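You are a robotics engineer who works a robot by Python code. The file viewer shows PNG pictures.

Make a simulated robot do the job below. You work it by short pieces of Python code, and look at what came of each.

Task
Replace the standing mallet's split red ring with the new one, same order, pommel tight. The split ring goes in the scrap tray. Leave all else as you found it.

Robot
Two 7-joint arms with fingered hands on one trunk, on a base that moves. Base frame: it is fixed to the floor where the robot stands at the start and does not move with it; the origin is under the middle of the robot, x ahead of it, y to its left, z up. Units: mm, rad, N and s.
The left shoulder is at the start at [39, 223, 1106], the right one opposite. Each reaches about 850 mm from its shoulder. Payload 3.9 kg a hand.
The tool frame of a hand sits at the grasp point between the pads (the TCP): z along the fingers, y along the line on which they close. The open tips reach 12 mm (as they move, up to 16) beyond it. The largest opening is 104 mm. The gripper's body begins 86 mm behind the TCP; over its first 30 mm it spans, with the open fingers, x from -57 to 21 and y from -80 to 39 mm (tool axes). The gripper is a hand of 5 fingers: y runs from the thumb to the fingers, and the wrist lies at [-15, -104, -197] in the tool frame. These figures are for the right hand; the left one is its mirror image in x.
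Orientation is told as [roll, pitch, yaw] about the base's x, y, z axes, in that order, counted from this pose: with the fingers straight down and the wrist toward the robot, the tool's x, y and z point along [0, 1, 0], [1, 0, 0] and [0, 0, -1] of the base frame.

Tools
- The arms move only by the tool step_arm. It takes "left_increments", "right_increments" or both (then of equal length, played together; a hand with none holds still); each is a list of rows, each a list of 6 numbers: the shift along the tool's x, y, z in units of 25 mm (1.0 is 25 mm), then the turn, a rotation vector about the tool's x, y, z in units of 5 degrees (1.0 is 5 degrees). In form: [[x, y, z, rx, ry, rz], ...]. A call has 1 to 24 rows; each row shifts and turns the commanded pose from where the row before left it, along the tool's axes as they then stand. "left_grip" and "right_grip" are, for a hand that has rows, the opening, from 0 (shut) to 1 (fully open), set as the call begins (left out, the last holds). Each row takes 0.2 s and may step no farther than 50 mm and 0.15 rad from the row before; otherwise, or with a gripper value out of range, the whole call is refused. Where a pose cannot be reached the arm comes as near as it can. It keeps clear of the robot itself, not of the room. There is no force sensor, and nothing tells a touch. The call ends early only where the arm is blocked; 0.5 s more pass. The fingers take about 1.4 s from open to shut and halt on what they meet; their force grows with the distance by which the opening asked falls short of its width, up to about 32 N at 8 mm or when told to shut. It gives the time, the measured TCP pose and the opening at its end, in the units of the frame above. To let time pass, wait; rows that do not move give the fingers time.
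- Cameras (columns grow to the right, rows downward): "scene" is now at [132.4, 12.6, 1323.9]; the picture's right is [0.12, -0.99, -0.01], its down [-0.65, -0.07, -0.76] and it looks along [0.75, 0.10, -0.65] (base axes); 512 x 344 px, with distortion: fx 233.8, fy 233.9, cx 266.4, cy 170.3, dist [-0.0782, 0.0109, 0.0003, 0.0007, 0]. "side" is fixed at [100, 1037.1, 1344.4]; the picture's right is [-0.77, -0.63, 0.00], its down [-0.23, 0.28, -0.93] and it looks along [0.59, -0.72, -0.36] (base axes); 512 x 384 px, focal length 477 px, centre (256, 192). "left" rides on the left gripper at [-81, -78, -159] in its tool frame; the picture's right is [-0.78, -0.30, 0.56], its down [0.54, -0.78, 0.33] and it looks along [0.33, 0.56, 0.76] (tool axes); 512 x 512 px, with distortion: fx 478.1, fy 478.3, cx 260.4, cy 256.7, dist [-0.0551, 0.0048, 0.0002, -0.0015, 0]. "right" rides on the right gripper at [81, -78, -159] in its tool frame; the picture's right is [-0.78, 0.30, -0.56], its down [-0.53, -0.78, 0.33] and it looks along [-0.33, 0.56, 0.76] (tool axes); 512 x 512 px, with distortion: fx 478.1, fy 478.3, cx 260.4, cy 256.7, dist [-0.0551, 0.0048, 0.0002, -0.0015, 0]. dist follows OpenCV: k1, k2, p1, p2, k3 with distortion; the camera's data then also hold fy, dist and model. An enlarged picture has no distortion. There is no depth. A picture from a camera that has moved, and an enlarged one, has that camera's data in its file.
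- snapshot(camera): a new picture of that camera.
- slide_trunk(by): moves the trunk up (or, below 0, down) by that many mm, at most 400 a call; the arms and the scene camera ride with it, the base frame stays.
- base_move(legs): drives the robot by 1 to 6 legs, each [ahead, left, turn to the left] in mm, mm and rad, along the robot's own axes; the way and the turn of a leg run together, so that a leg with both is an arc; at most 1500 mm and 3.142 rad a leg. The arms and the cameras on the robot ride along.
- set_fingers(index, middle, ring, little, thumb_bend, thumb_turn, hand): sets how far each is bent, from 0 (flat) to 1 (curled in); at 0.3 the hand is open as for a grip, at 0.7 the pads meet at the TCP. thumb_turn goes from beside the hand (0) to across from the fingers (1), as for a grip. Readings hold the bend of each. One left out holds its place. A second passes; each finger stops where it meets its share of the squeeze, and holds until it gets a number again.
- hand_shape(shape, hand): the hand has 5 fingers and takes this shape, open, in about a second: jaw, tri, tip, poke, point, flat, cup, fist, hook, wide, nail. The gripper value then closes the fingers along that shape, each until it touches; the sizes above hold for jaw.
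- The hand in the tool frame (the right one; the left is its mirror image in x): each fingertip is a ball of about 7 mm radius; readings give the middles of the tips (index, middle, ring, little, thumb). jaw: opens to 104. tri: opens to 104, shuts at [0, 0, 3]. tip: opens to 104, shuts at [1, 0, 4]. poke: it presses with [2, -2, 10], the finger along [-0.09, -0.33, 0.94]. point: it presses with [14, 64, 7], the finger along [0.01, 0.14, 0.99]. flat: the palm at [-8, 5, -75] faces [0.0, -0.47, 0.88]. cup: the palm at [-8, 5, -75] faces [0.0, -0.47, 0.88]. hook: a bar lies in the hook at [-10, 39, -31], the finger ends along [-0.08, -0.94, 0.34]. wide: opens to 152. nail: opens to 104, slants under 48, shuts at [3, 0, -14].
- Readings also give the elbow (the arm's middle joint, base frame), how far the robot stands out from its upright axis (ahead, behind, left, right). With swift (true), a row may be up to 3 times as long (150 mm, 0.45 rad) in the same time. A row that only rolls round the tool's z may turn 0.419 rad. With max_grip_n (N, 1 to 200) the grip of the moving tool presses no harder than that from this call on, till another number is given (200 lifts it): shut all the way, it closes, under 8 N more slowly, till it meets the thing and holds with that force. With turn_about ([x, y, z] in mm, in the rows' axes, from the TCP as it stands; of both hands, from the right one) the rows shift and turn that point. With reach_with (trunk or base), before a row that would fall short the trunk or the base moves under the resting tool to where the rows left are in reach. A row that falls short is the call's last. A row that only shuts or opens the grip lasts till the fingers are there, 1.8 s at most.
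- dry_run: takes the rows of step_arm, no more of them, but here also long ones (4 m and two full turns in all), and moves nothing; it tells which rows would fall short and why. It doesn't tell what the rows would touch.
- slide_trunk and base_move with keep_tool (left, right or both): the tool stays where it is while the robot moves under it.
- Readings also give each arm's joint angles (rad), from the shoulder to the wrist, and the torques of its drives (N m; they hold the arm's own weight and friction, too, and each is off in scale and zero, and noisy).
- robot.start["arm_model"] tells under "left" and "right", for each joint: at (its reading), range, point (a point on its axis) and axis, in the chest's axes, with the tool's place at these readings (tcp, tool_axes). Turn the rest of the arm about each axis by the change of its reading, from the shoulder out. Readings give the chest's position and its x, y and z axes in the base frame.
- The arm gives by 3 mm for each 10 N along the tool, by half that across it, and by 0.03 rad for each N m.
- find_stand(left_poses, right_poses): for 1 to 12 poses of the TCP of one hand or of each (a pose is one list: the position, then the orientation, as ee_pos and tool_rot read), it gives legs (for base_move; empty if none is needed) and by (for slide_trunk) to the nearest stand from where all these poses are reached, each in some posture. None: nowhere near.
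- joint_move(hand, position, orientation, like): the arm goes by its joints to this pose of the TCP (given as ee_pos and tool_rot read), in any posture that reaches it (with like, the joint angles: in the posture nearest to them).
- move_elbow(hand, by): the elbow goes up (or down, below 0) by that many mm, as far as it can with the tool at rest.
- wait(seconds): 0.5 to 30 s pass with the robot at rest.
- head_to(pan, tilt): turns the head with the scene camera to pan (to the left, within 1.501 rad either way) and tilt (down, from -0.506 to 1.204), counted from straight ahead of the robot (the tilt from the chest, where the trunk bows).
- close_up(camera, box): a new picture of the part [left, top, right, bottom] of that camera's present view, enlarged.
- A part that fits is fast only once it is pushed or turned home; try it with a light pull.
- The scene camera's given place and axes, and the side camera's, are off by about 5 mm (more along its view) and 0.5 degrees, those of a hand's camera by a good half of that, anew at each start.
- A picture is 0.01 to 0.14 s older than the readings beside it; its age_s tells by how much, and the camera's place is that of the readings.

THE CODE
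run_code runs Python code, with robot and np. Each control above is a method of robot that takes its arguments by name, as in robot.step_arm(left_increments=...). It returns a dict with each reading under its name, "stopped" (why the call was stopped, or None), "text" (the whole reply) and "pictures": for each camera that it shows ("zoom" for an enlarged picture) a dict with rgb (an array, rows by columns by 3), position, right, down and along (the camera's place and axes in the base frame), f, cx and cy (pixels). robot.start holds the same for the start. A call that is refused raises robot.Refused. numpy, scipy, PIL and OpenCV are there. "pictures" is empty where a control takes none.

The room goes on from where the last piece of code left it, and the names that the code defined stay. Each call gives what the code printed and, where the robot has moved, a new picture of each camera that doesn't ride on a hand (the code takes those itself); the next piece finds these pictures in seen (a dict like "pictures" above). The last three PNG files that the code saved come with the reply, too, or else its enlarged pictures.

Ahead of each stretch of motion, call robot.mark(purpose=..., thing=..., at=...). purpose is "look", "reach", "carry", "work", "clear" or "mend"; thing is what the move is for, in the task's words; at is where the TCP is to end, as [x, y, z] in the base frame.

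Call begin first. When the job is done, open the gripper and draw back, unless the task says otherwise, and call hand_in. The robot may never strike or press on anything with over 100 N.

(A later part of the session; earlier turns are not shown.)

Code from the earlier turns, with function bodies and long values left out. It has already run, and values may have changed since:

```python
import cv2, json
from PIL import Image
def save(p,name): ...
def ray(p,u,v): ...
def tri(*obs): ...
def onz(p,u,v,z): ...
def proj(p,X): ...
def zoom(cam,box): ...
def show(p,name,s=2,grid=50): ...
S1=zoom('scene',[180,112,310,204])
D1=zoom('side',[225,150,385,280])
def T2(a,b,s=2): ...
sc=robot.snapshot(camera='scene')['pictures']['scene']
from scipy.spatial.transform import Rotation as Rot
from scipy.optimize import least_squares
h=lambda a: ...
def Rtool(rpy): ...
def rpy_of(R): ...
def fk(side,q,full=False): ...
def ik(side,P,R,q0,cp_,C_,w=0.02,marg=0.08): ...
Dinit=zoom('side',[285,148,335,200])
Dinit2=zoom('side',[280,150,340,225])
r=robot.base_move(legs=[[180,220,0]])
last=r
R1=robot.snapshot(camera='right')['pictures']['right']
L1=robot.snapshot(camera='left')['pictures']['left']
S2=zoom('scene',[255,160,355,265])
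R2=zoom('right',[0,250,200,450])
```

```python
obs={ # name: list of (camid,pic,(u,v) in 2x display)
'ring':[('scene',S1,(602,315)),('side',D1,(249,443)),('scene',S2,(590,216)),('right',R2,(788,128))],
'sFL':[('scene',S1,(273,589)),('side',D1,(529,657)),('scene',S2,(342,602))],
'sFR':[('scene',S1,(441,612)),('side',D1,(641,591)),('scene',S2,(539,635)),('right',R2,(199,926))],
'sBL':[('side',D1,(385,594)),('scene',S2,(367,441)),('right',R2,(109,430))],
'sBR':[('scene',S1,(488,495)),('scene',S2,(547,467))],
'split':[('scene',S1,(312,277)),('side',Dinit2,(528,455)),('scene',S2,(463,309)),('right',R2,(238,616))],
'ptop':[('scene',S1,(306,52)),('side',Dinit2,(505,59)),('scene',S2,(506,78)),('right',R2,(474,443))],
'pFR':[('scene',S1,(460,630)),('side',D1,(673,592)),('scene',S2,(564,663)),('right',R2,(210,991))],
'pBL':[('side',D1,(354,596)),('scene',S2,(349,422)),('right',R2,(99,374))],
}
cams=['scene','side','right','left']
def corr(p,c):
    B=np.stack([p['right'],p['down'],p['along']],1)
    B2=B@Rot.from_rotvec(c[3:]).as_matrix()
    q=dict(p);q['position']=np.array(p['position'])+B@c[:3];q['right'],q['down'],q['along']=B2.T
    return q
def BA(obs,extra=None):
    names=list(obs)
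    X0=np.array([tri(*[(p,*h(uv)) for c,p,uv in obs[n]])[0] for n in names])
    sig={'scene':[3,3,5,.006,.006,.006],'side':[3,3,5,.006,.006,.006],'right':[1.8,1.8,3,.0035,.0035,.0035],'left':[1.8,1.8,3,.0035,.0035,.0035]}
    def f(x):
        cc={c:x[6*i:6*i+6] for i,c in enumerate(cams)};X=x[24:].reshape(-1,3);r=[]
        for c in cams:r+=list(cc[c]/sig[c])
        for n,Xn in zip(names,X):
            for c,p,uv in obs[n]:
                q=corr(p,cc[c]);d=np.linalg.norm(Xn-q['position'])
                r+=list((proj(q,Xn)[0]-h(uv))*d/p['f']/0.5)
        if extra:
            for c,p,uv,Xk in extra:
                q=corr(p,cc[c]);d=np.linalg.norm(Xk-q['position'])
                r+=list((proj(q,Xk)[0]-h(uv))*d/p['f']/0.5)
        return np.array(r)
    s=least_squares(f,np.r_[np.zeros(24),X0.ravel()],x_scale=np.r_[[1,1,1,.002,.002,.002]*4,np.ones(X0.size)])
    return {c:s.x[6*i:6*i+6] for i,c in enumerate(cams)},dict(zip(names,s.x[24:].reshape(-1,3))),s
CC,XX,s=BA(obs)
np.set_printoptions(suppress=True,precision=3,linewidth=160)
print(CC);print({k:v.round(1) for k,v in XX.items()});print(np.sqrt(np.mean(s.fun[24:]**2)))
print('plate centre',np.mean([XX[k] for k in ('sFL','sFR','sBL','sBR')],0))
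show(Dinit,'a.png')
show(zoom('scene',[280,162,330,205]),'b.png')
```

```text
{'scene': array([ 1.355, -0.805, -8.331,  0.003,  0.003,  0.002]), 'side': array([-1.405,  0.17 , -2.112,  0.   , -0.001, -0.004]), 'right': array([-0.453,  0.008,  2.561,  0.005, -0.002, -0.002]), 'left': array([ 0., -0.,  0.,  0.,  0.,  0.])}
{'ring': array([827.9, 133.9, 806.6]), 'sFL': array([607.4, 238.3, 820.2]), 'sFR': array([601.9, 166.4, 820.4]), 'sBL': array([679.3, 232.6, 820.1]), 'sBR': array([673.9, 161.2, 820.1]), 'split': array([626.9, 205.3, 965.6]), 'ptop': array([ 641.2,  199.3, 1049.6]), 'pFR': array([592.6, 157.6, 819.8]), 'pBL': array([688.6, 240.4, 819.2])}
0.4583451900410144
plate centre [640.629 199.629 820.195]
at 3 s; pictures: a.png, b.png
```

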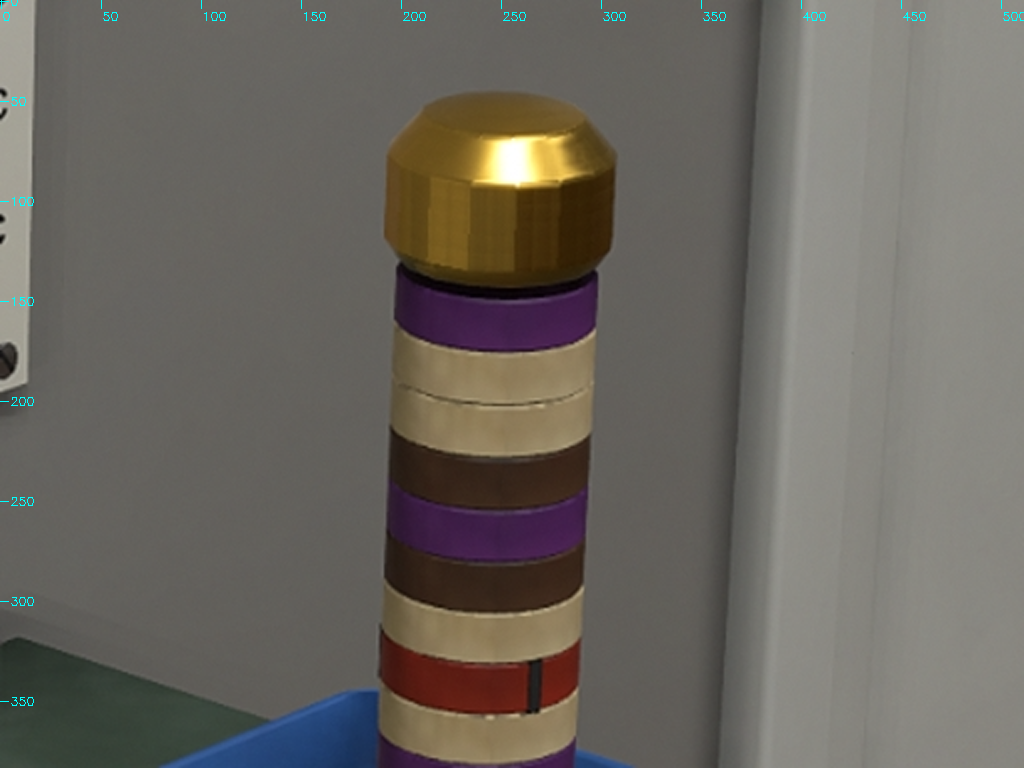

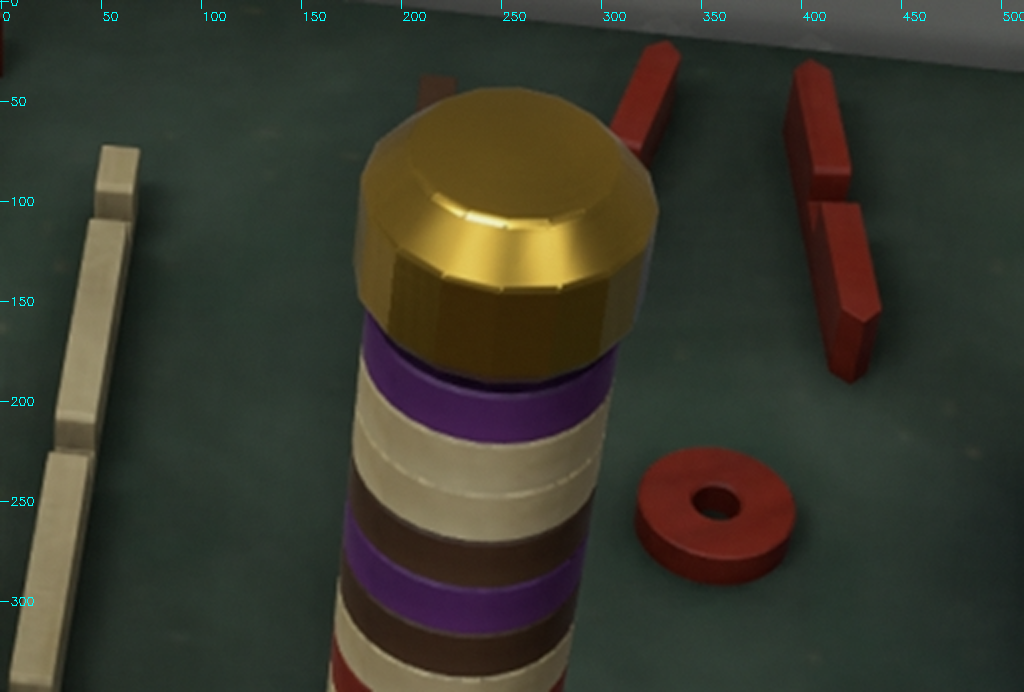

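```python
AX=np.array([641.0,199.5])
def zfront(p,uv,rad,ax=None):
    ax=AX if ax is None else ax
    o,d=ray(p,*uv);a=d[:2]@d[:2];b=2*d[:2]@(o[:2]-ax);c=(o[:2]-ax)@(o[:2]-ax)-rad**2
    t=(-b-np.sqrt(b*b-4*a*c))/(2*a);return (o+t*d)[2]
Dc=corr(Dinit,CC['side'])
print('pommel',[round(zfront(Dc,h((500,v)),r_),1) for v,r_ in ((137,12),(183,17),(271,17),(288,15))])
print('rings',[round(zfront(Dc,h((488,v)),15),1) for v in (299,352,404,457,510,561,612,663,715)])
dd=np.linalg.norm(np.r_[AX,1030]-Dc['position']); dep=(np.r_[AX,1030]-Dc['position'])@Dc['along']
print('dia',(616-386)/2*dep/Dc['f'],(597-395)/2*dep/Dc['f'])

def pose(side,r=None):
    r=last if r is None else r
    return np.array(r[side+'_ee_pos'],float),Rtool(r[side+'_tool_rot'])
CMD={s:pose(s) for s in ('left','right')}
def rows_from(P0,R0,poses):
    rows=[];P,R=P0,R0
    for Pn,Rn in poses:
        rows.append(list(R.T@(Pn-P)/25)+list(Rot.from_matrix(R.T@Rn).as_rotvec()/np.radians(5)))
        P,R=Pn,Rn
    return [[float(x) for x in r] for r in rows]
def path(P0,R0,way,vmax=35,wmax=0.13,ease=True,n=None):
    # way: list of (P,R); smooth resampling along the polyline
    pts=[(np.array(P0,float),R0)]+[(np.array(p,float),r) for p,r in way]
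    L=[max(np.linalg.norm(b[0]-a[0])/vmax,np.linalg.norm(Rot.from_matrix(a[1].T@b[1]).as_rotvec())/wmax,1e-6) for a,b in zip(pts,pts[1:])]
    tot=sum(L);cum=np.r_[0,np.cumsum(L)]
    N=n or int(np.ceil(tot))+(2 if ease and tot>2.5 else 0);N=max(N,1)
    w=np.ones(N)
    if ease and N>=5: w[0]=w[-1]=0.35;w[1]=w[-2]=0.75
    s=np.cumsum(w)/w.sum()*tot;out=[]
    for x in s:
        i=min(np.searchsorted(cum,x-1e-9)-1,len(L)-1);i=max(i,0);f=(x-cum[i])/L[i]
        a,b=pts[i],pts[i+1]
        out.append((a[0]+f*(b[0]-a[0]),a[1]@Rot.from_rotvec(f*Rot.from_matrix(a[1].T@b[1]).as_rotvec()).as_matrix()))
    return out
RZ=lambda y:Rtool([0,0,y])
for y0 in (-0.8,-1.1):
  for y1 in (2.2,2.6):
    ps=[(np.r_[AX,1090],RZ(y0)),(np.r_[AX,1039],RZ(y0))]+[(np.r_[AX,1039],RZ(y)) for y in np.linspace(y0,y1,9)[1:]]
    print(y0,y1,robot.dry_run(right_increments=rows_from(*CMD['right'],ps))['text'])
```

```text
pommel [np.float64(1050.0), np.float64(1044.6), np.float64(1031.3), np.float64(1028.1)]
rings [np.float64(1026.3), np.float64(1018.2), np.float64(1010.2), np.float64(1002.0), np.float64(993.7), np.float64(985.7), np.float64(977.6), np.float64(969.5), np.float64(961.2)]
dia 33.93789636406616 29.806326371918978
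-0.8 2.2 every row is in reach
right fingertips at the last pose, as now bent (base frame): [[601.0, 242.0, 1037.0], [615.0, 253.0, 1036.0], [628.0, 263.0, 1040.0], [642.0, 270.0, 1059.0], [675.0, 151.0, 1038.0]]
-0.8 2.6 every row is in reach
right fingertips at the last pose, as now bent (base frame): [[588.0, 223.0, 1037.0], [595.0, 238.0, 1036.0], [604.0, 253.0, 1040.0], [614.0, 265.0, 1059.0], [691.0, 168.0, 1038.0]]
-1.1 2.2 every row is in reach
right fingertips at the last pose, as now bent (base frame): [[601.0, 242.0, 1037.0], [615.0, 253.0, 1036.0], [628.0, 263.0, 1040.0], [642.0, 270.0, 1059.0], [675.0, 151.0, 1038.0]]
-1.1 2.6 every row is in reach
right fingertips at the last pose, as now bent (base frame): [[588.0, 223.0, 1037.0], [595.0, 238.0, 1036.0], [604.0, 253.0, 1040.0], [614.0, 265.0, 1059.0], [691.0, 168.0, 1038.0]]
at 3 s; pictures: scene, side
```

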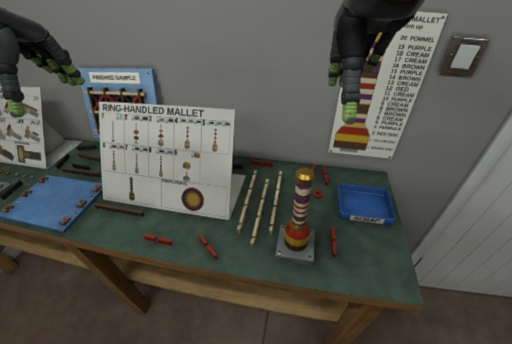

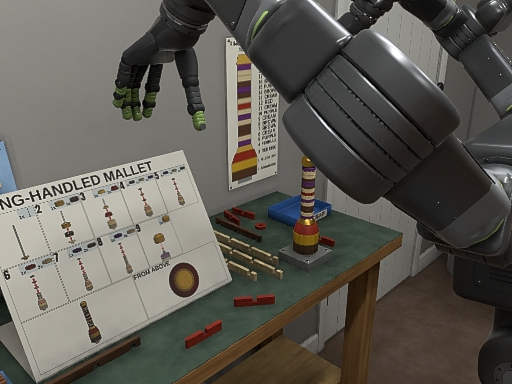

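```python
def tips(side,r=None):
    r=last if r is None else r
    P,R=pose(side,r);return np.array(r[side+'_fingertips'])@R.T+P
def rep(side,r=None):
    r=last if r is None else r
    P,R=pose(side,r)
    print(side,'t',r['time_s'],'stop',r['stopped'],'pos',P,'rot',r[side+'_tool_rot'],'err',(P-CMD[side][0]).round(1),Rot.from_matrix(R@CMD[side][1].T).as_rotvec().round(3),'w',r[side+'_grip_width'])
    print('   tips',r[side+'_fingertips'],'q',r[side+'_joint angles'])
def run(side,poses,grip=None,quiet=False,**kw):
    global last
    for i in range(0,len(poses),24):
        ch=poses[i:i+24]
        a={side+'_increments':rows_from(*CMD[side],ch)}
        if grip is not None and i==0:a[side+'_grip']=float(grip)
        a.update(kw)
        last=robot.step_arm(**a);CMD[side]=ch[-1]
        if last['stopped']:
            print('STOPPED',last['text']);break
    if not quiet:rep(side)
    return last
def go(side,way,grip=None,vmax=35,wmax=0.13,n=None,**kw):
    return run(side,path(*CMD[side],way,vmax,wmax,n=n),grip,**kw)
def gripto(side,g,**kw):
    return run(side,[CMD[side]],g,**kw)
def cam(c): return robot.snapshot(camera=c)['pictures'][c]
def zoomat(c,X,half,p=None):
    p=p or cam(c);u,v=proj(corr(p,CC[c]),X)[0];H,W=p['rgb'].shape[:2]
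    hv=half*H/W
    u=np.clip(u,half,W-half);v=np.clip(v,hv,H-hv)
    return zoom(c,[u-half,v-hv,u+half,v+hv])
robot.mark(purpose='reach',thing='pommel',at=[641,199.5,1041])
last=robot.hand_shape(shape='tri',hand='right');rep('right')
Y0=-0.9
go('right',[(np.r_[AX,1100],RZ(Y0)),(np.r_[AX,1075],RZ(Y0))],grip=0.55,vmax=25)
Ra=zoomat('right',np.r_[AX,1055],130);show(Ra,'a.png')
Sa=zoomat('scene',np.r_[AX,1060],55);show(Sa,'b.png')
```

```text
right t 3.6 stop None pos [ 618.1  165.1 1208.2] rot [-0.003, 0.002, -0.005] err [-0.6 -0.3 -0.6] [0. 0. 0.] w 102.1
   tips [[8.9, 58.6, 2.7], [-9.3, 58.6, 4.3], [-24.8, -8.0, -50.7], [-35.9, -9.3, -56.1], [-0.4, -59.0, 2.3]] q [2.358, 0.454, -1.417, 1.709, 1.634, -1.737, 1.264]
right t 6.8 stop None pos [ 640.4  199.1 1075.9] rot [-0.004, 0.0, -0.899] err [-0.6 -0.4  0.9] [-0.002  0.003  0.001] w 56.2
   tips [[9.1, 35.0, 3.5], [-9.2, 35.7, 4.0], [-24.6, -6.9, -54.3], [-36.9, -8.9, -62.2], [0.1, -36.3, 2.7]] q [2.389, 0.101, -1.874, 1.609, 1.78, -1.778, 2.211]
at 7 s; pictures: scene, side, a.png, b.png
```

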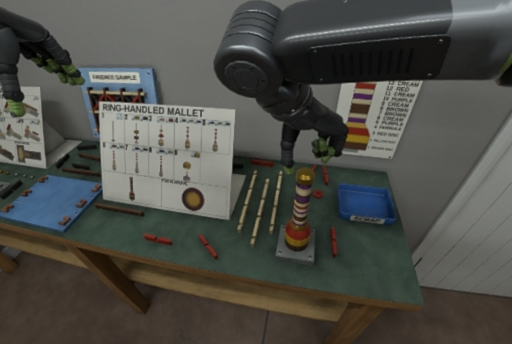

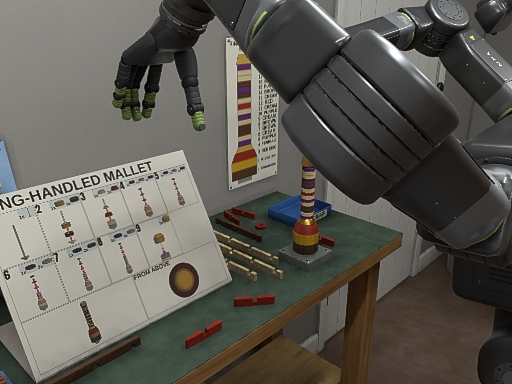

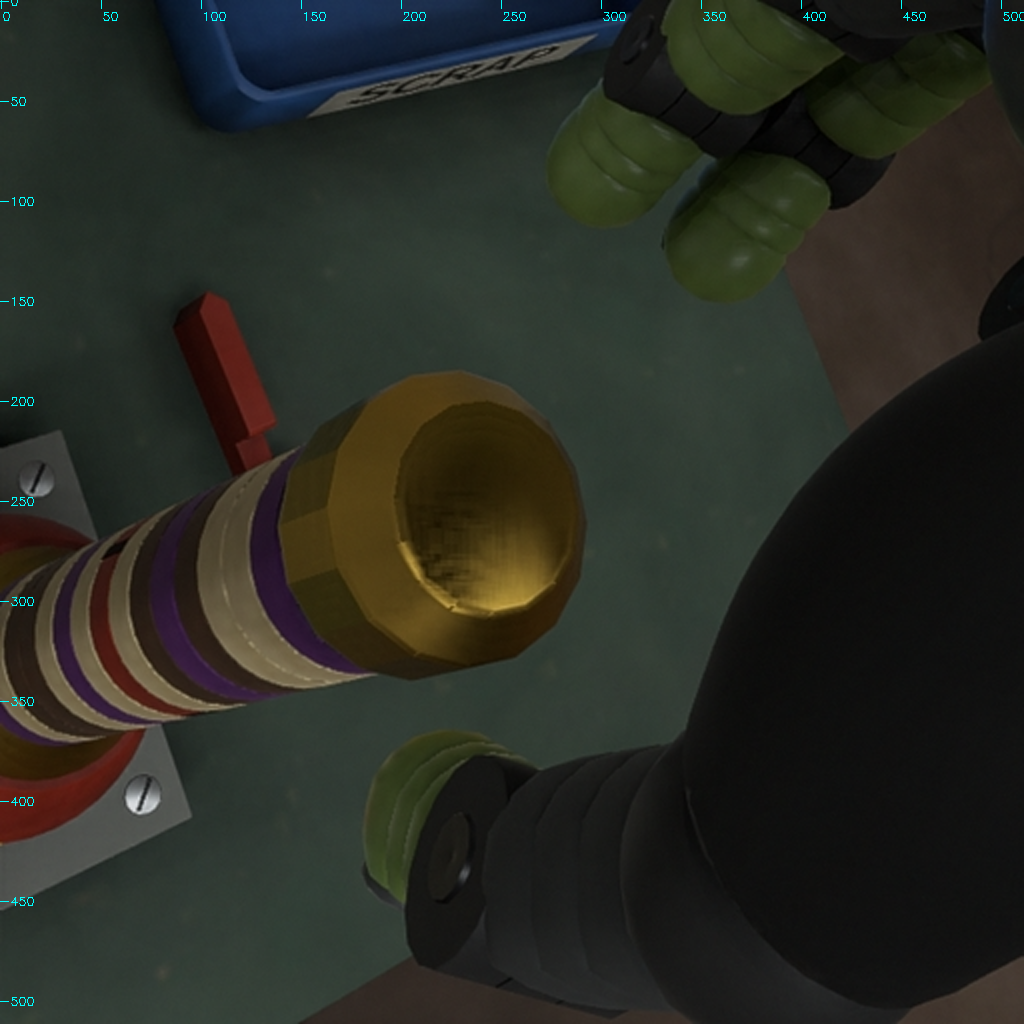

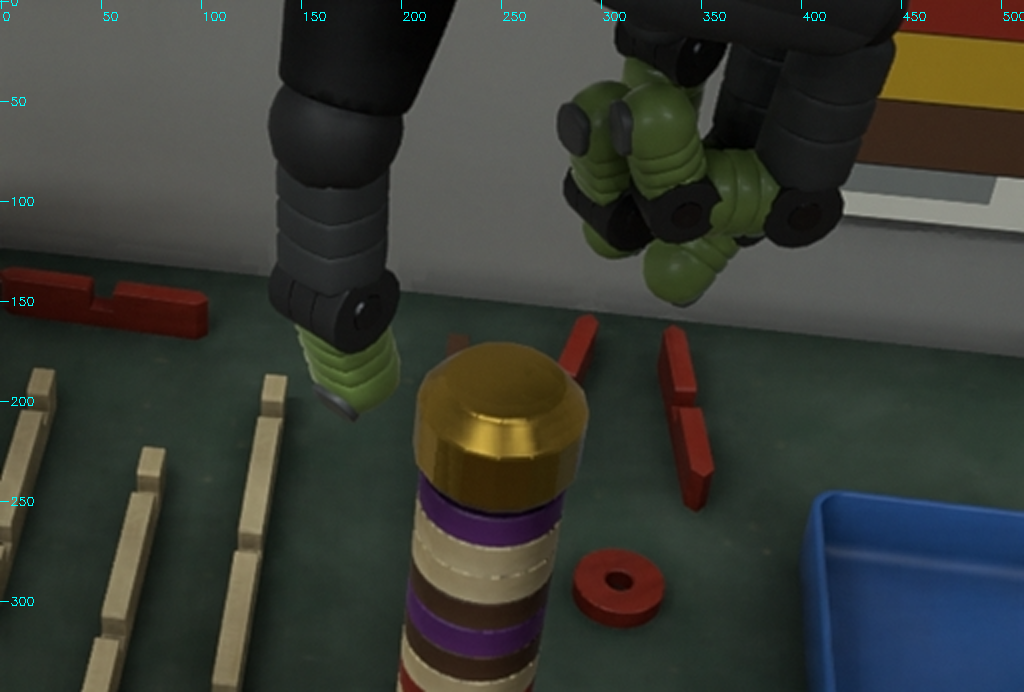

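```python
def circle(c,z,r,n=48):
    a=np.linspace(0,2*np.pi,n+1);return np.stack([c[0]+r*np.cos(a),c[1]+r*np.sin(a),np.full(n+1,z)],1)
def overlay(p,c,name,curves=(),balls=(),s=2,rb=7):
    q=corr(p,CC[c]);im=cv2.resize(p['rgb'],None,fx=s,fy=s,interpolation=cv2.INTER_CUBIC)
    f=lambda uv:np.round(((uv+.5)*s-.5)*16).astype(np.int32)
    for cu in curves: cv2.polylines(im,[f(proj(q,cu))],False,(0,255,255),1,cv2.LINE_AA,4)
    for b in balls:
        uv=f(proj(q,b))[0];d=(b-q['position'])@q['along']
        cv2.circle(im,tuple(int(x) for x in uv),int(rb*q['f']/d*s*16),(255,0,255),1,cv2.LINE_AA,4);cv2.circle(im,tuple(int(x) for x in uv),16,(255,0,255),-1,cv2.LINE_AA,4)
    Image.fromarray(im).save(name)
obs['ptop']+= [('right',Ra,(486,507)),('scene',Sa,(504,381))]
obs['split']+=[('right',Ra,(113,550))]
obs['sFR']=obs['sFR']; obs['ring']+=[('scene',Sa,(619,580))]
print(proj(corr(Ra,CC['right']),np.array([XX[k] for k in ('sFL','sFR','sBL','sBR','ptop')]))*2)
cur=[circle(AX,1049.8,12),circle(AX,1044.5,17),circle(AX,1031,17),circle(AX,969.5,15)]
overlay(Ra,'right','a.png',cur,tips('right'));overlay(Sa,'scene','b.png',cur,tips('right'))
```

```text
[[-194.116  960.975]
 [ 148.496  798.444]
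 [-303.6    601.122]
 [  40.072  483.037]
 [ 487.807  512.396]]
at 7 s; pictures: a.png, b.png
```

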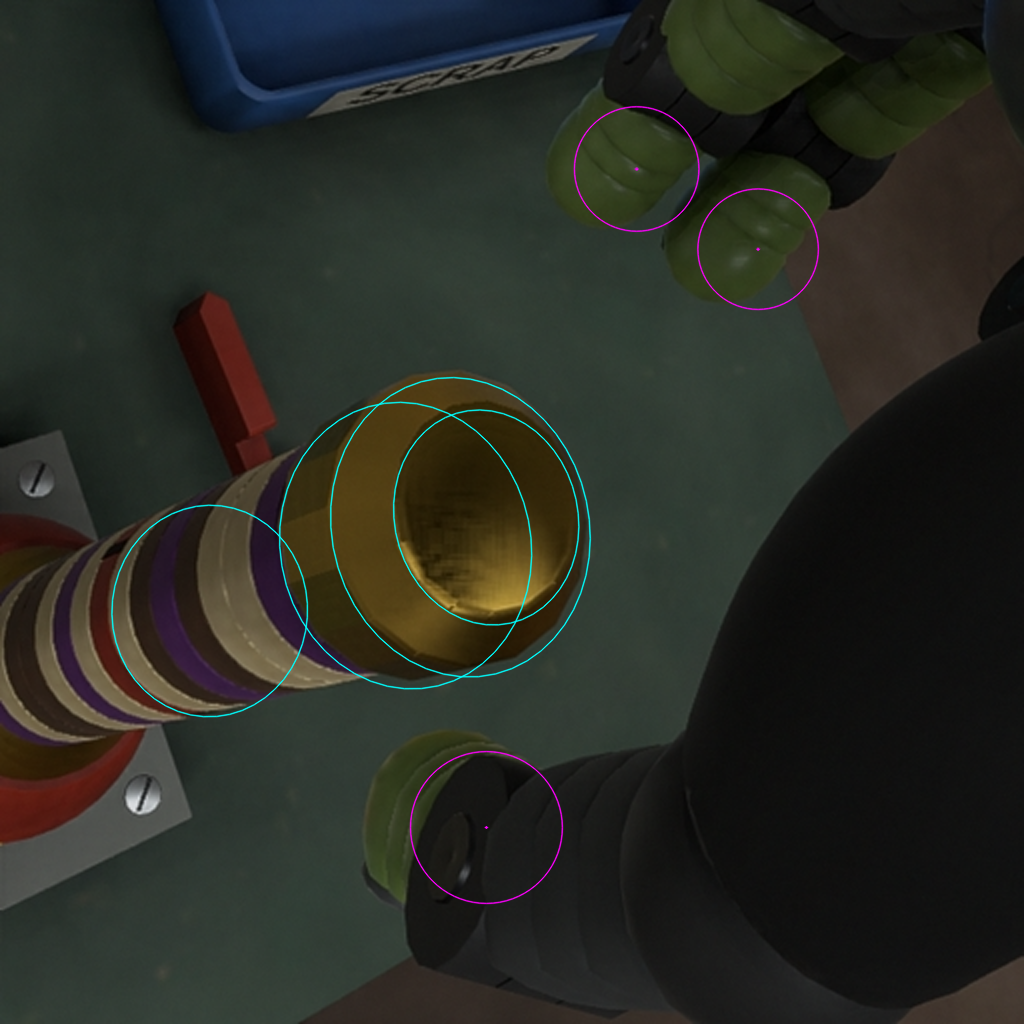

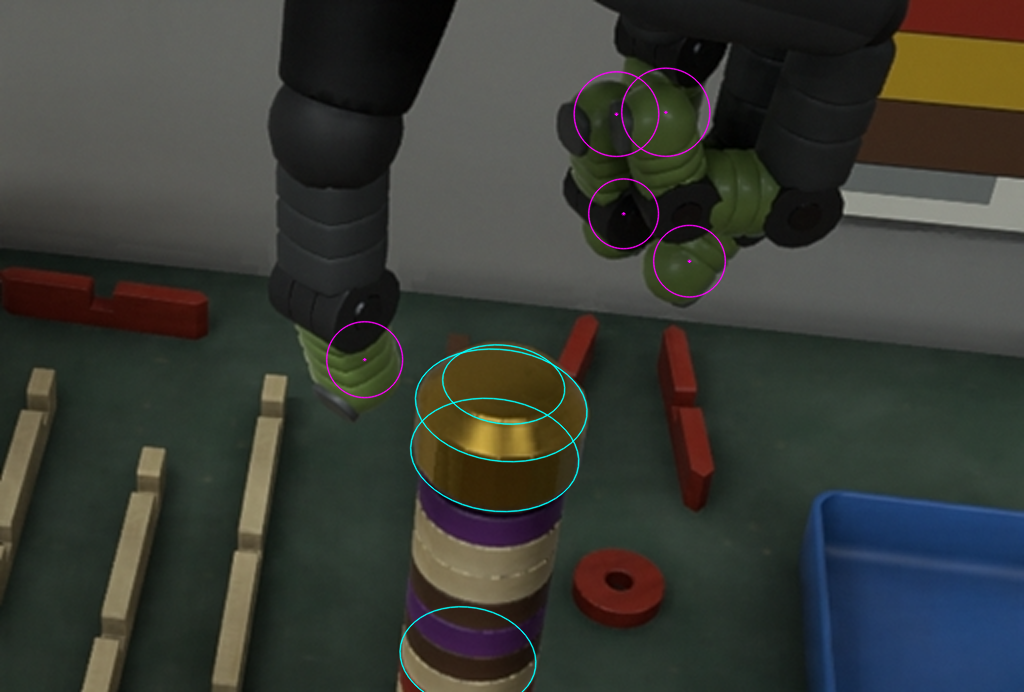

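```python
obs['sFR']+=[('right',Ra,(143,795))];obs['sBR']+=[('right',Ra,(36,479))];obs['pFR']+=[('right',Ra,(191,817))]
tp=tips('right')
CC1,XX1,s=BA(obs);print(CC1,{k:v.round(1) for k,v in XX1.items()},np.sqrt(np.mean(s.fun[24:]**2)))
extra=[('right',Ra,(606,168),tp[0]),('right',Ra,(724,244),tp[1]),('scene',Sa,(680,270),tp[1]),('scene',Sa,(656,120),tp[3])]
CC2,XX2,s=BA(obs,extra);print(CC2,{k:v.round(1) for k,v in XX2.items()},np.sqrt(np.mean(s.fun[24:]**2)),s.fun[-8:])
```

```text
{'scene': array([12.   , -4.808, -3.776,  0.002, -0.004,  0.007]), 'side': array([-3.971, -0.775,  5.746,  0.003,  0.001, -0.005]), 'right': array([ 7.453,  3.889, 16.264,  0.01 , -0.012,  0.005]), 'left': array([ 0., -0.,  0., -0.,  0., -0.])} {'ring': array([831.1, 129.9, 808.6]), 'sFL': array([612.8, 233.1, 821.5]), 'sFR': array([606.4, 161.5, 822.9]), 'sBL': array([684.6, 227.2, 821.1]), 'sBR': array([674.1, 156.2, 826.3]), 'split': array([639.3, 198.3, 961.9]), 'ptop': array([ 643.9,  192.8, 1051.9]), 'pFR': array([597.2, 153. , 822.1]), 'pBL': array([693.9, 235. , 820.2])} 4.422472878687553
{'scene': array([ 5.012, -2.577, -2.638,  0.004,  0.005,  0.002]), 'side': array([-4.164,  2.18 ,  4.517,  0.003, -0.001, -0.007]), 'right': array([ 3.722,  2.883, 12.602,  0.01 , -0.004,  0.005]), 'left': array([ 0., -0., -0., -0., -0.,  0.])} {'ring': array([834.1, 129.9, 805.6]), 'sFL': array([613.9, 234.1, 818.8]), 'sFR': array([607.2, 162.5, 820.8]), 'sBL': array([685.8, 228.5, 818.7]), 'sBR': array([675.6, 156.9, 823.8]), 'split': array([640.1, 200.2, 959.5]), 'ptop': array([ 644.6,  195.4, 1049.9]), 'pFR': array([597.9, 154. , 820. ]), 'pBL': array([695.2, 236.3, 817.7])} 4.390370962561768 [-0.876 -2.865  1.601 -1.177 -2.494  0.762 -2.912  0.759]
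at 7 s; pictures: none, as the robot has not moved
```

```python
obs['split']=obs['split'][:4]
def resid(obs,CCx,XXx):
    for n in obs: print(n,[ (c,((proj(corr(p,CCx[c]),XXx[n])[0]-h(uv))*np.linalg.norm(XXx[n]-p['position'])/p['f']).round(1).tolist()) for c,p,uv in obs[n]])
CC1,XX1,s=BA(obs);print(CC1,{k:v.round(1) for k,v in XX1.items()},np.sqrt(np.mean(s.fun[24:]**2)))
CC2,XX2,s=BA(obs,extra);print(CC2,{k:v.round(1) for k,v in XX2.items()},np.sqrt(np.mean(s.fun[24:]**2)),s.fun[-8:])
resid(obs,CC2,XX2)
```

```text
{'scene': array([ 1.987, -1.032, -7.207,  0.005,  0.003,  0.001]), 'side': array([-1.477,  0.01 , -1.47 ,  0.001, -0.001, -0.002]), 'right': array([-0.19 , -0.237,  3.364,  0.007, -0.   , -0.002]), 'left': array([ 0.,  0.,  0., -0., -0., -0.])} {'ring': array([829.9, 133.4, 807.4]), 'sFL': array([609.3, 237.6, 820.5]), 'sFR': array([603.9, 165.7, 820.7]), 'sBL': array([681.2, 232. , 820.5]), 'sBR': array([675.8, 160.5, 820.8]), 'split': array([628.5, 204.8, 966.1]), 'ptop': array([ 642.5,  198.7, 1050.2]), 'pFR': array([594.6, 157.1, 819.9]), 'pBL': array([690.6, 239.8, 819.6])} 0.4611258621911711
{'scene': array([ 3.567, -1.39 , -8.797,  0.006,  0.001,  0.002]), 'side': array([-0.657, -1.199, -2.85 ,  0.002, -0.001, -0.   ]), 'right': array([ 3.044,  0.495,  1.104,  0.008, -0.004, -0.001]), 'left': array([ 0.,  0., -0.,  0., -0.,  0.])} {'ring': array([828.6, 133.6, 809.9]), 'sFL': array([608.4, 237.5, 822.7]), 'sFR': array([602.9, 165.7, 822.9]), 'sBL': array([680.2, 231.9, 822.8]), 'sBR': array([674.8, 160.6, 822.9]), 'split': array([627.6, 204.2, 968.1]), 'ptop': array([ 641.2,  198. , 1052.4]), 'pFR': array([593.5, 157.1, 822.2]), 'pBL': array([689.6, 239.7, 821.9])} 0.5714616050956558 [ 0.567  0.323  1.46   1.195  0.677 -0.14  -0.284  0.543]
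ring [('scene', [0.3, -0.1]), ('side', [-0.0, -0.0]), ('scene', [-0.1, -0.0]), ('right', [-0.3, 0.1]), ('scene', [0.0, -0.0])]
sFL [('scene', [0.3, 0.2]), ('side', [-0.1, -0.2]), ('scene', [-0.3, 0.1])]
sFR [('scene', [0.1, -0.1]), ('side', [0.2, 0.2]), ('scene', [0.1, -0.1]), ('right', [-0.3, -0.2]), ('right', [0.2, -0.2])]
sBL [('side', [-0.1, 0.0]), ('scene', [0.1, -0.1]), ('right', [-0.1, 0.1])]
sBR [('scene', [0.2, -0.2]), ('scene', [-0.1, 0.2]), ('right', [-0.0, 0.1])]
split [('scene', [0.3, 0.3]), ('side', [-0.2, -0.3]), ('scene', [-0.1, -0.2]), ('right', [-0.2, 0.1])]
ptop [('scene', [-0.3, -0.2]), ('side', [0.1, 0.1]), ('scene', [0.4, -0.3]), ('right', [-0.4, 0.5]), ('right', [-0.4, -0.5]), ('scene', [0.1, 0.2])]
pFR [('scene', [-1.1, 0.6]), ('side', [0.1, 0.1]), ('scene', [0.1, -0.1]), ('right', [0.2, -0.3]), ('right', [0.7, -0.5])]
pBL [('side', [-0.1, 0.1]), ('scene', [0.1, -0.3]), ('right', [-0.1, 0.2])]
at 7 s; pictures: none, as the robot has not moved
```

```python
CC=CC2
AX=np.array([641.6,198.4])
off=np.array([0.6,0.4,-0.9])
go('right',[(np.r_[AX,1043]+off,RZ(Y0))],vmax=12)
gripto('right',0,max_grip_n=8)
def centre(side,r=None,rad=None):
    t=tips(side,r)[[0,1,4]];a=t[:,:2]
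    A=2*(a[1:]-a[0]);b=(a[1:]**2).sum(1)-(a[0]**2).sum();c=np.linalg.solve(A,b)
    rr=np.linalg.norm(a[0]-c)
    # also: midpoint estimate
    m=(a[0]+a[1])/2
    return c.round(2),round(rr,2),t[:,2].round(1)
print(centre('right'))
Rb=zoomat('right',np.r_[AX,1040],110);overlay(Rb,'right','a.png',[],tips('right')[[0,1,4]])
Sb=zoomat('scene',np.r_[AX,1040],45);overlay(Sb,'scene','b.png',[],tips('right')[[0,1,4]])
print(last['right_joint torques'])
```

```text
right t 8.2 stop None pos [ 642.3  197.3 1042.4] rot [-0.005, 0.0, -0.899] err [ 0.1 -1.5  0.3] [-0.003  0.004  0.001] w 56.2
   tips [[9.1, 35.0, 3.5], [-9.2, 35.7, 4.0], [-24.6, -6.9, -54.3], [-36.9, -8.9, -62.2], [0.1, -36.3, 2.7]] q [2.339, 0.101, -1.902, 1.656, 1.742, -1.74, 2.269]
right t 9.9 stop None pos [ 642.3  197.6 1042.7] rot [-0.005, 0.002, -0.899] err [ 0.1 -1.2  0.6] [-0.002  0.005  0.001] w 25.4
   tips [[8.8, 18.1, 5.3], [-8.8, 19.2, 3.7], [-24.3, -7.0, -57.0], [-35.9, -8.0, -63.2], [0.9, -22.3, 2.9]] q [2.339, 0.099, -1.901, 1.655, 1.744, -1.74, 2.269]
(array([640.75, 197.54]), np.float64(21.49), array([1037.3, 1039. , 1039.8]))
[15.59, 1.34, 3.8, -5.83, -0.58, -0.46, 0.01]
at 10 s; pictures: scene, side, a.png, b.png
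```

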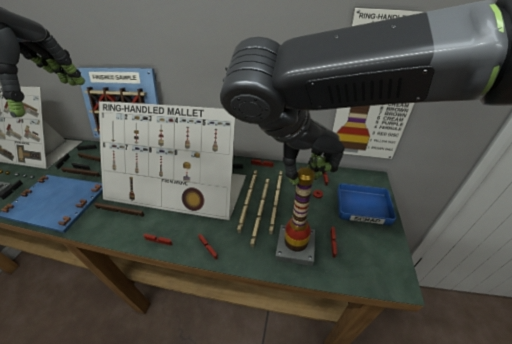

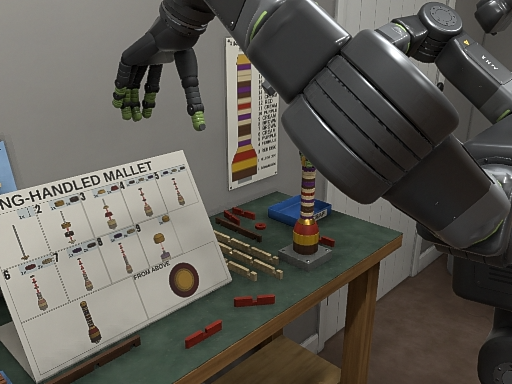

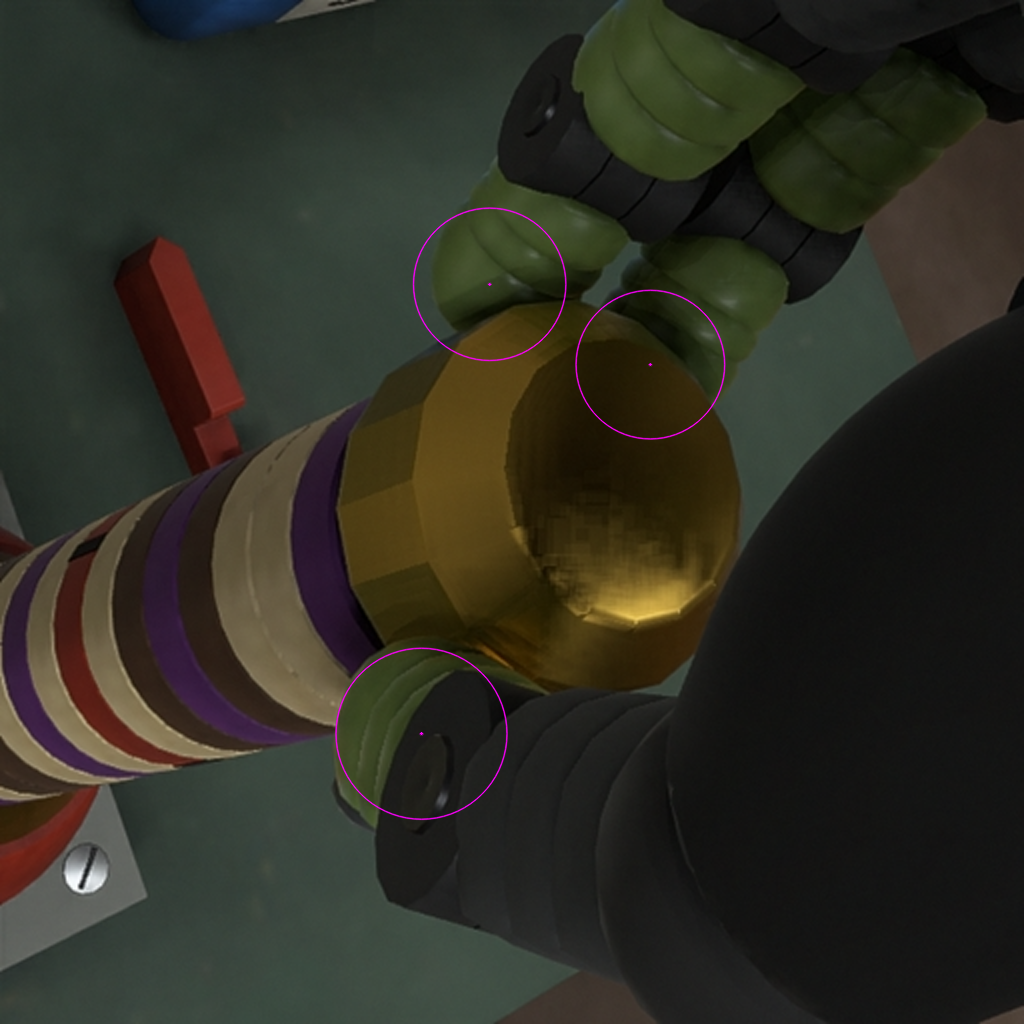

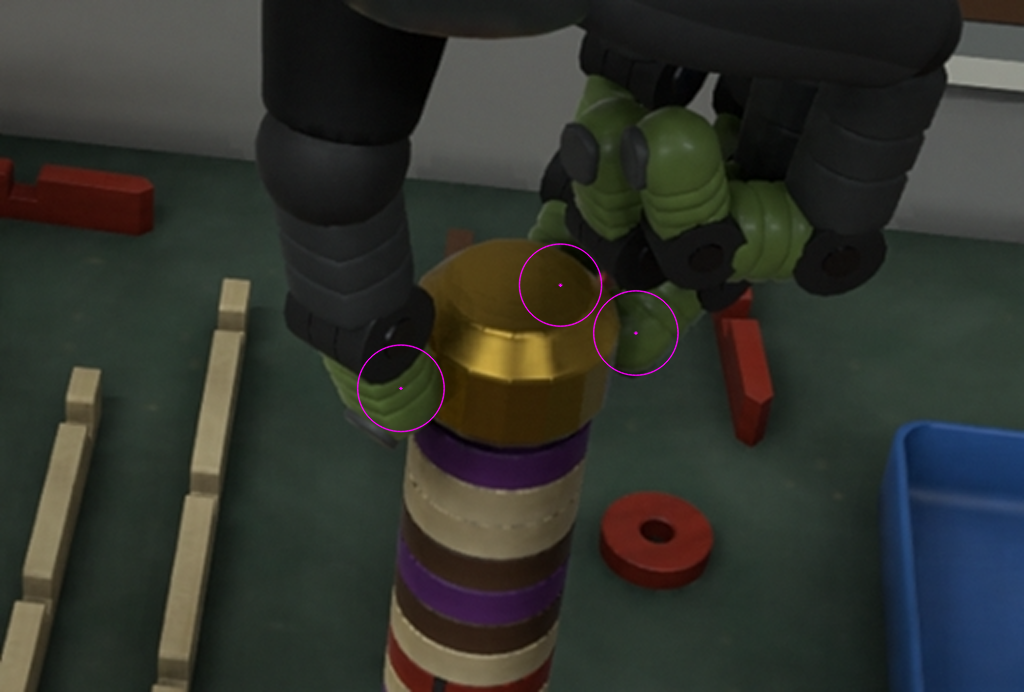

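```python
AX=np.array([641.0,197.8])
def turnpath(side,y_from,y_to,z0,z1,offtool,step=0.14):
    N=int(np.ceil(abs(y_to-y_from)/step))+2
    w=np.ones(N)
    if N>=5:w[0]=w[-1]=0.35;w[1]=w[-2]=0.75
    s=np.cumsum(w)/w.sum();out=[]
    for f in s:
        R=RZ(y_from+f*(y_to-y_from));out.append((np.r_[AX,z0+f*(z1-z0)]+R@np.r_[offtool,0],R))
    return out
def offtool(side,c):
    P,R=pose(side);return (R.T@np.r_[P[:2]-c,0])[:2]
OT=offtool('right',AX);print(OT)
robot.mark(purpose='work',thing='pommel (unscrew)',at=[641,198,1043])
gripto('right',0,max_grip_n=200);print(centre('right'))
run('right',turnpath('right',Y0,0.0,1042.3,1042.6,OT,0.11));print(centre('right'),last['right_joint torques'])
Rc=zoomat('right',np.r_[AX,1030],130);show(Rc,'a.png')
Sc=zoomat('scene',np.r_[AX,980],75);show(Sc,'b.png')
```

```text
[0.893 0.966]
right t 10.7 stop None pos [ 642.4  197.7 1042.5] rot [-0.005, 0.0, -0.899] err [ 0.2 -1.1  0.4] [-0.003  0.004  0.001] w 22.0
   tips [[9.0, 16.2, 3.9], [-8.9, 17.7, 4.1], [-24.8, -7.0, -63.0], [-35.3, -7.0, -68.3], [1.1, -20.8, 2.6]] q [2.339, 0.099, -1.901, 1.655, 1.744, -1.74, 2.269]
(array([640.68, 197.5 ]), np.float64(20.05), array([1038.6, 1038.4, 1039.9]))
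right t 13.3 stop None pos [ 641.8  196.9 1042.1] rot [-0.001, -0.007, 0.001] err [-0.2 -1.8 -0.5] [-0.001 -0.007  0.001] w 17.5
   tips [[9.5, 13.0, 2.3], [-6.8, 19.7, 3.8], [-24.3, -4.8, -64.6], [-37.3, -6.1, -70.1], [-7.6, -20.4, 1.5]] q [2.302, 0.401, -1.82, 1.958, 1.454, -1.335, 1.567]
(array([641.44, 191.36]), np.float64(20.13), array([1039.9, 1038.4, 1040.5])) [14.55, -0.01, 4.94, -5.15, -0.72, 0.06, -0.06]
at 13 s; pictures: scene, side, a.png, b.png
```

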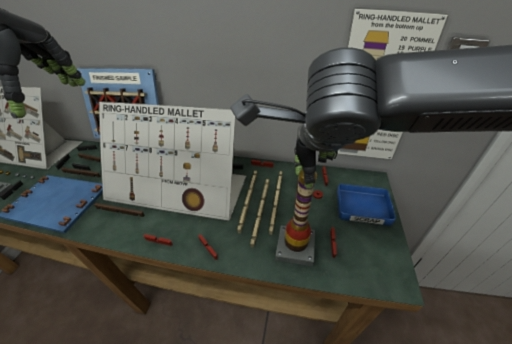

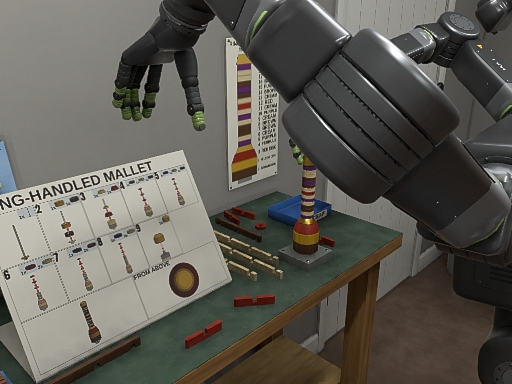

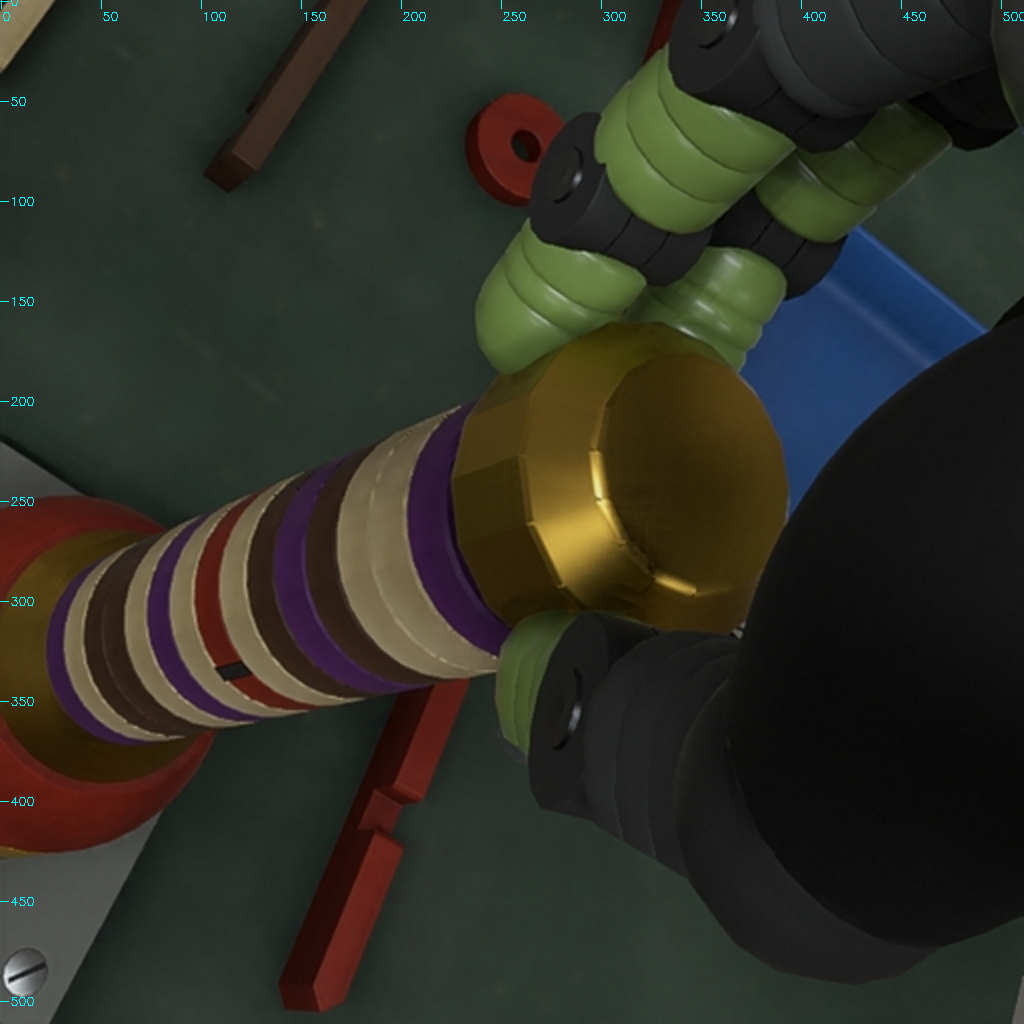

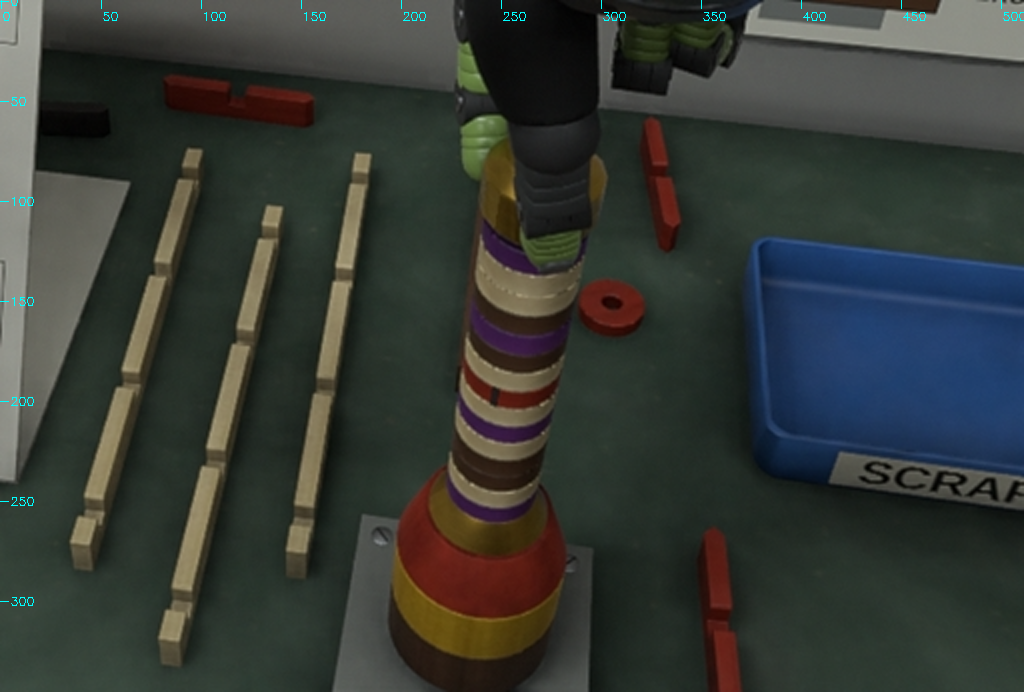

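```python
A0=np.array([641.2,198.2])
cur=[circle(A0,1052.3,12),circle(A0,1046.9,17),circle(A0,1033.5,17),circle(A0,971.8,15),circle(A0,907,15)]
overlay(Rc,'right','a.png',cur,tips('right')[[0,1,4]]);overlay(Sc,'scene','b.png',cur,tips('right')[[0,1,4]])
Dn=zoom('side',[280,150,340,225]); Dm=zoom('side',[270,200,345,275])
Image.fromarray(np.vstack([np.hstack([Dinit2['rgb'],Dn['rgb']]),np.hstack([Dm['rgb'],cv2.absdiff(Dinit2['rgb'],Dn['rgb'])])])).save('c.png')
```

```text
at 13 s; pictures: a.png, b.png, c.png
```

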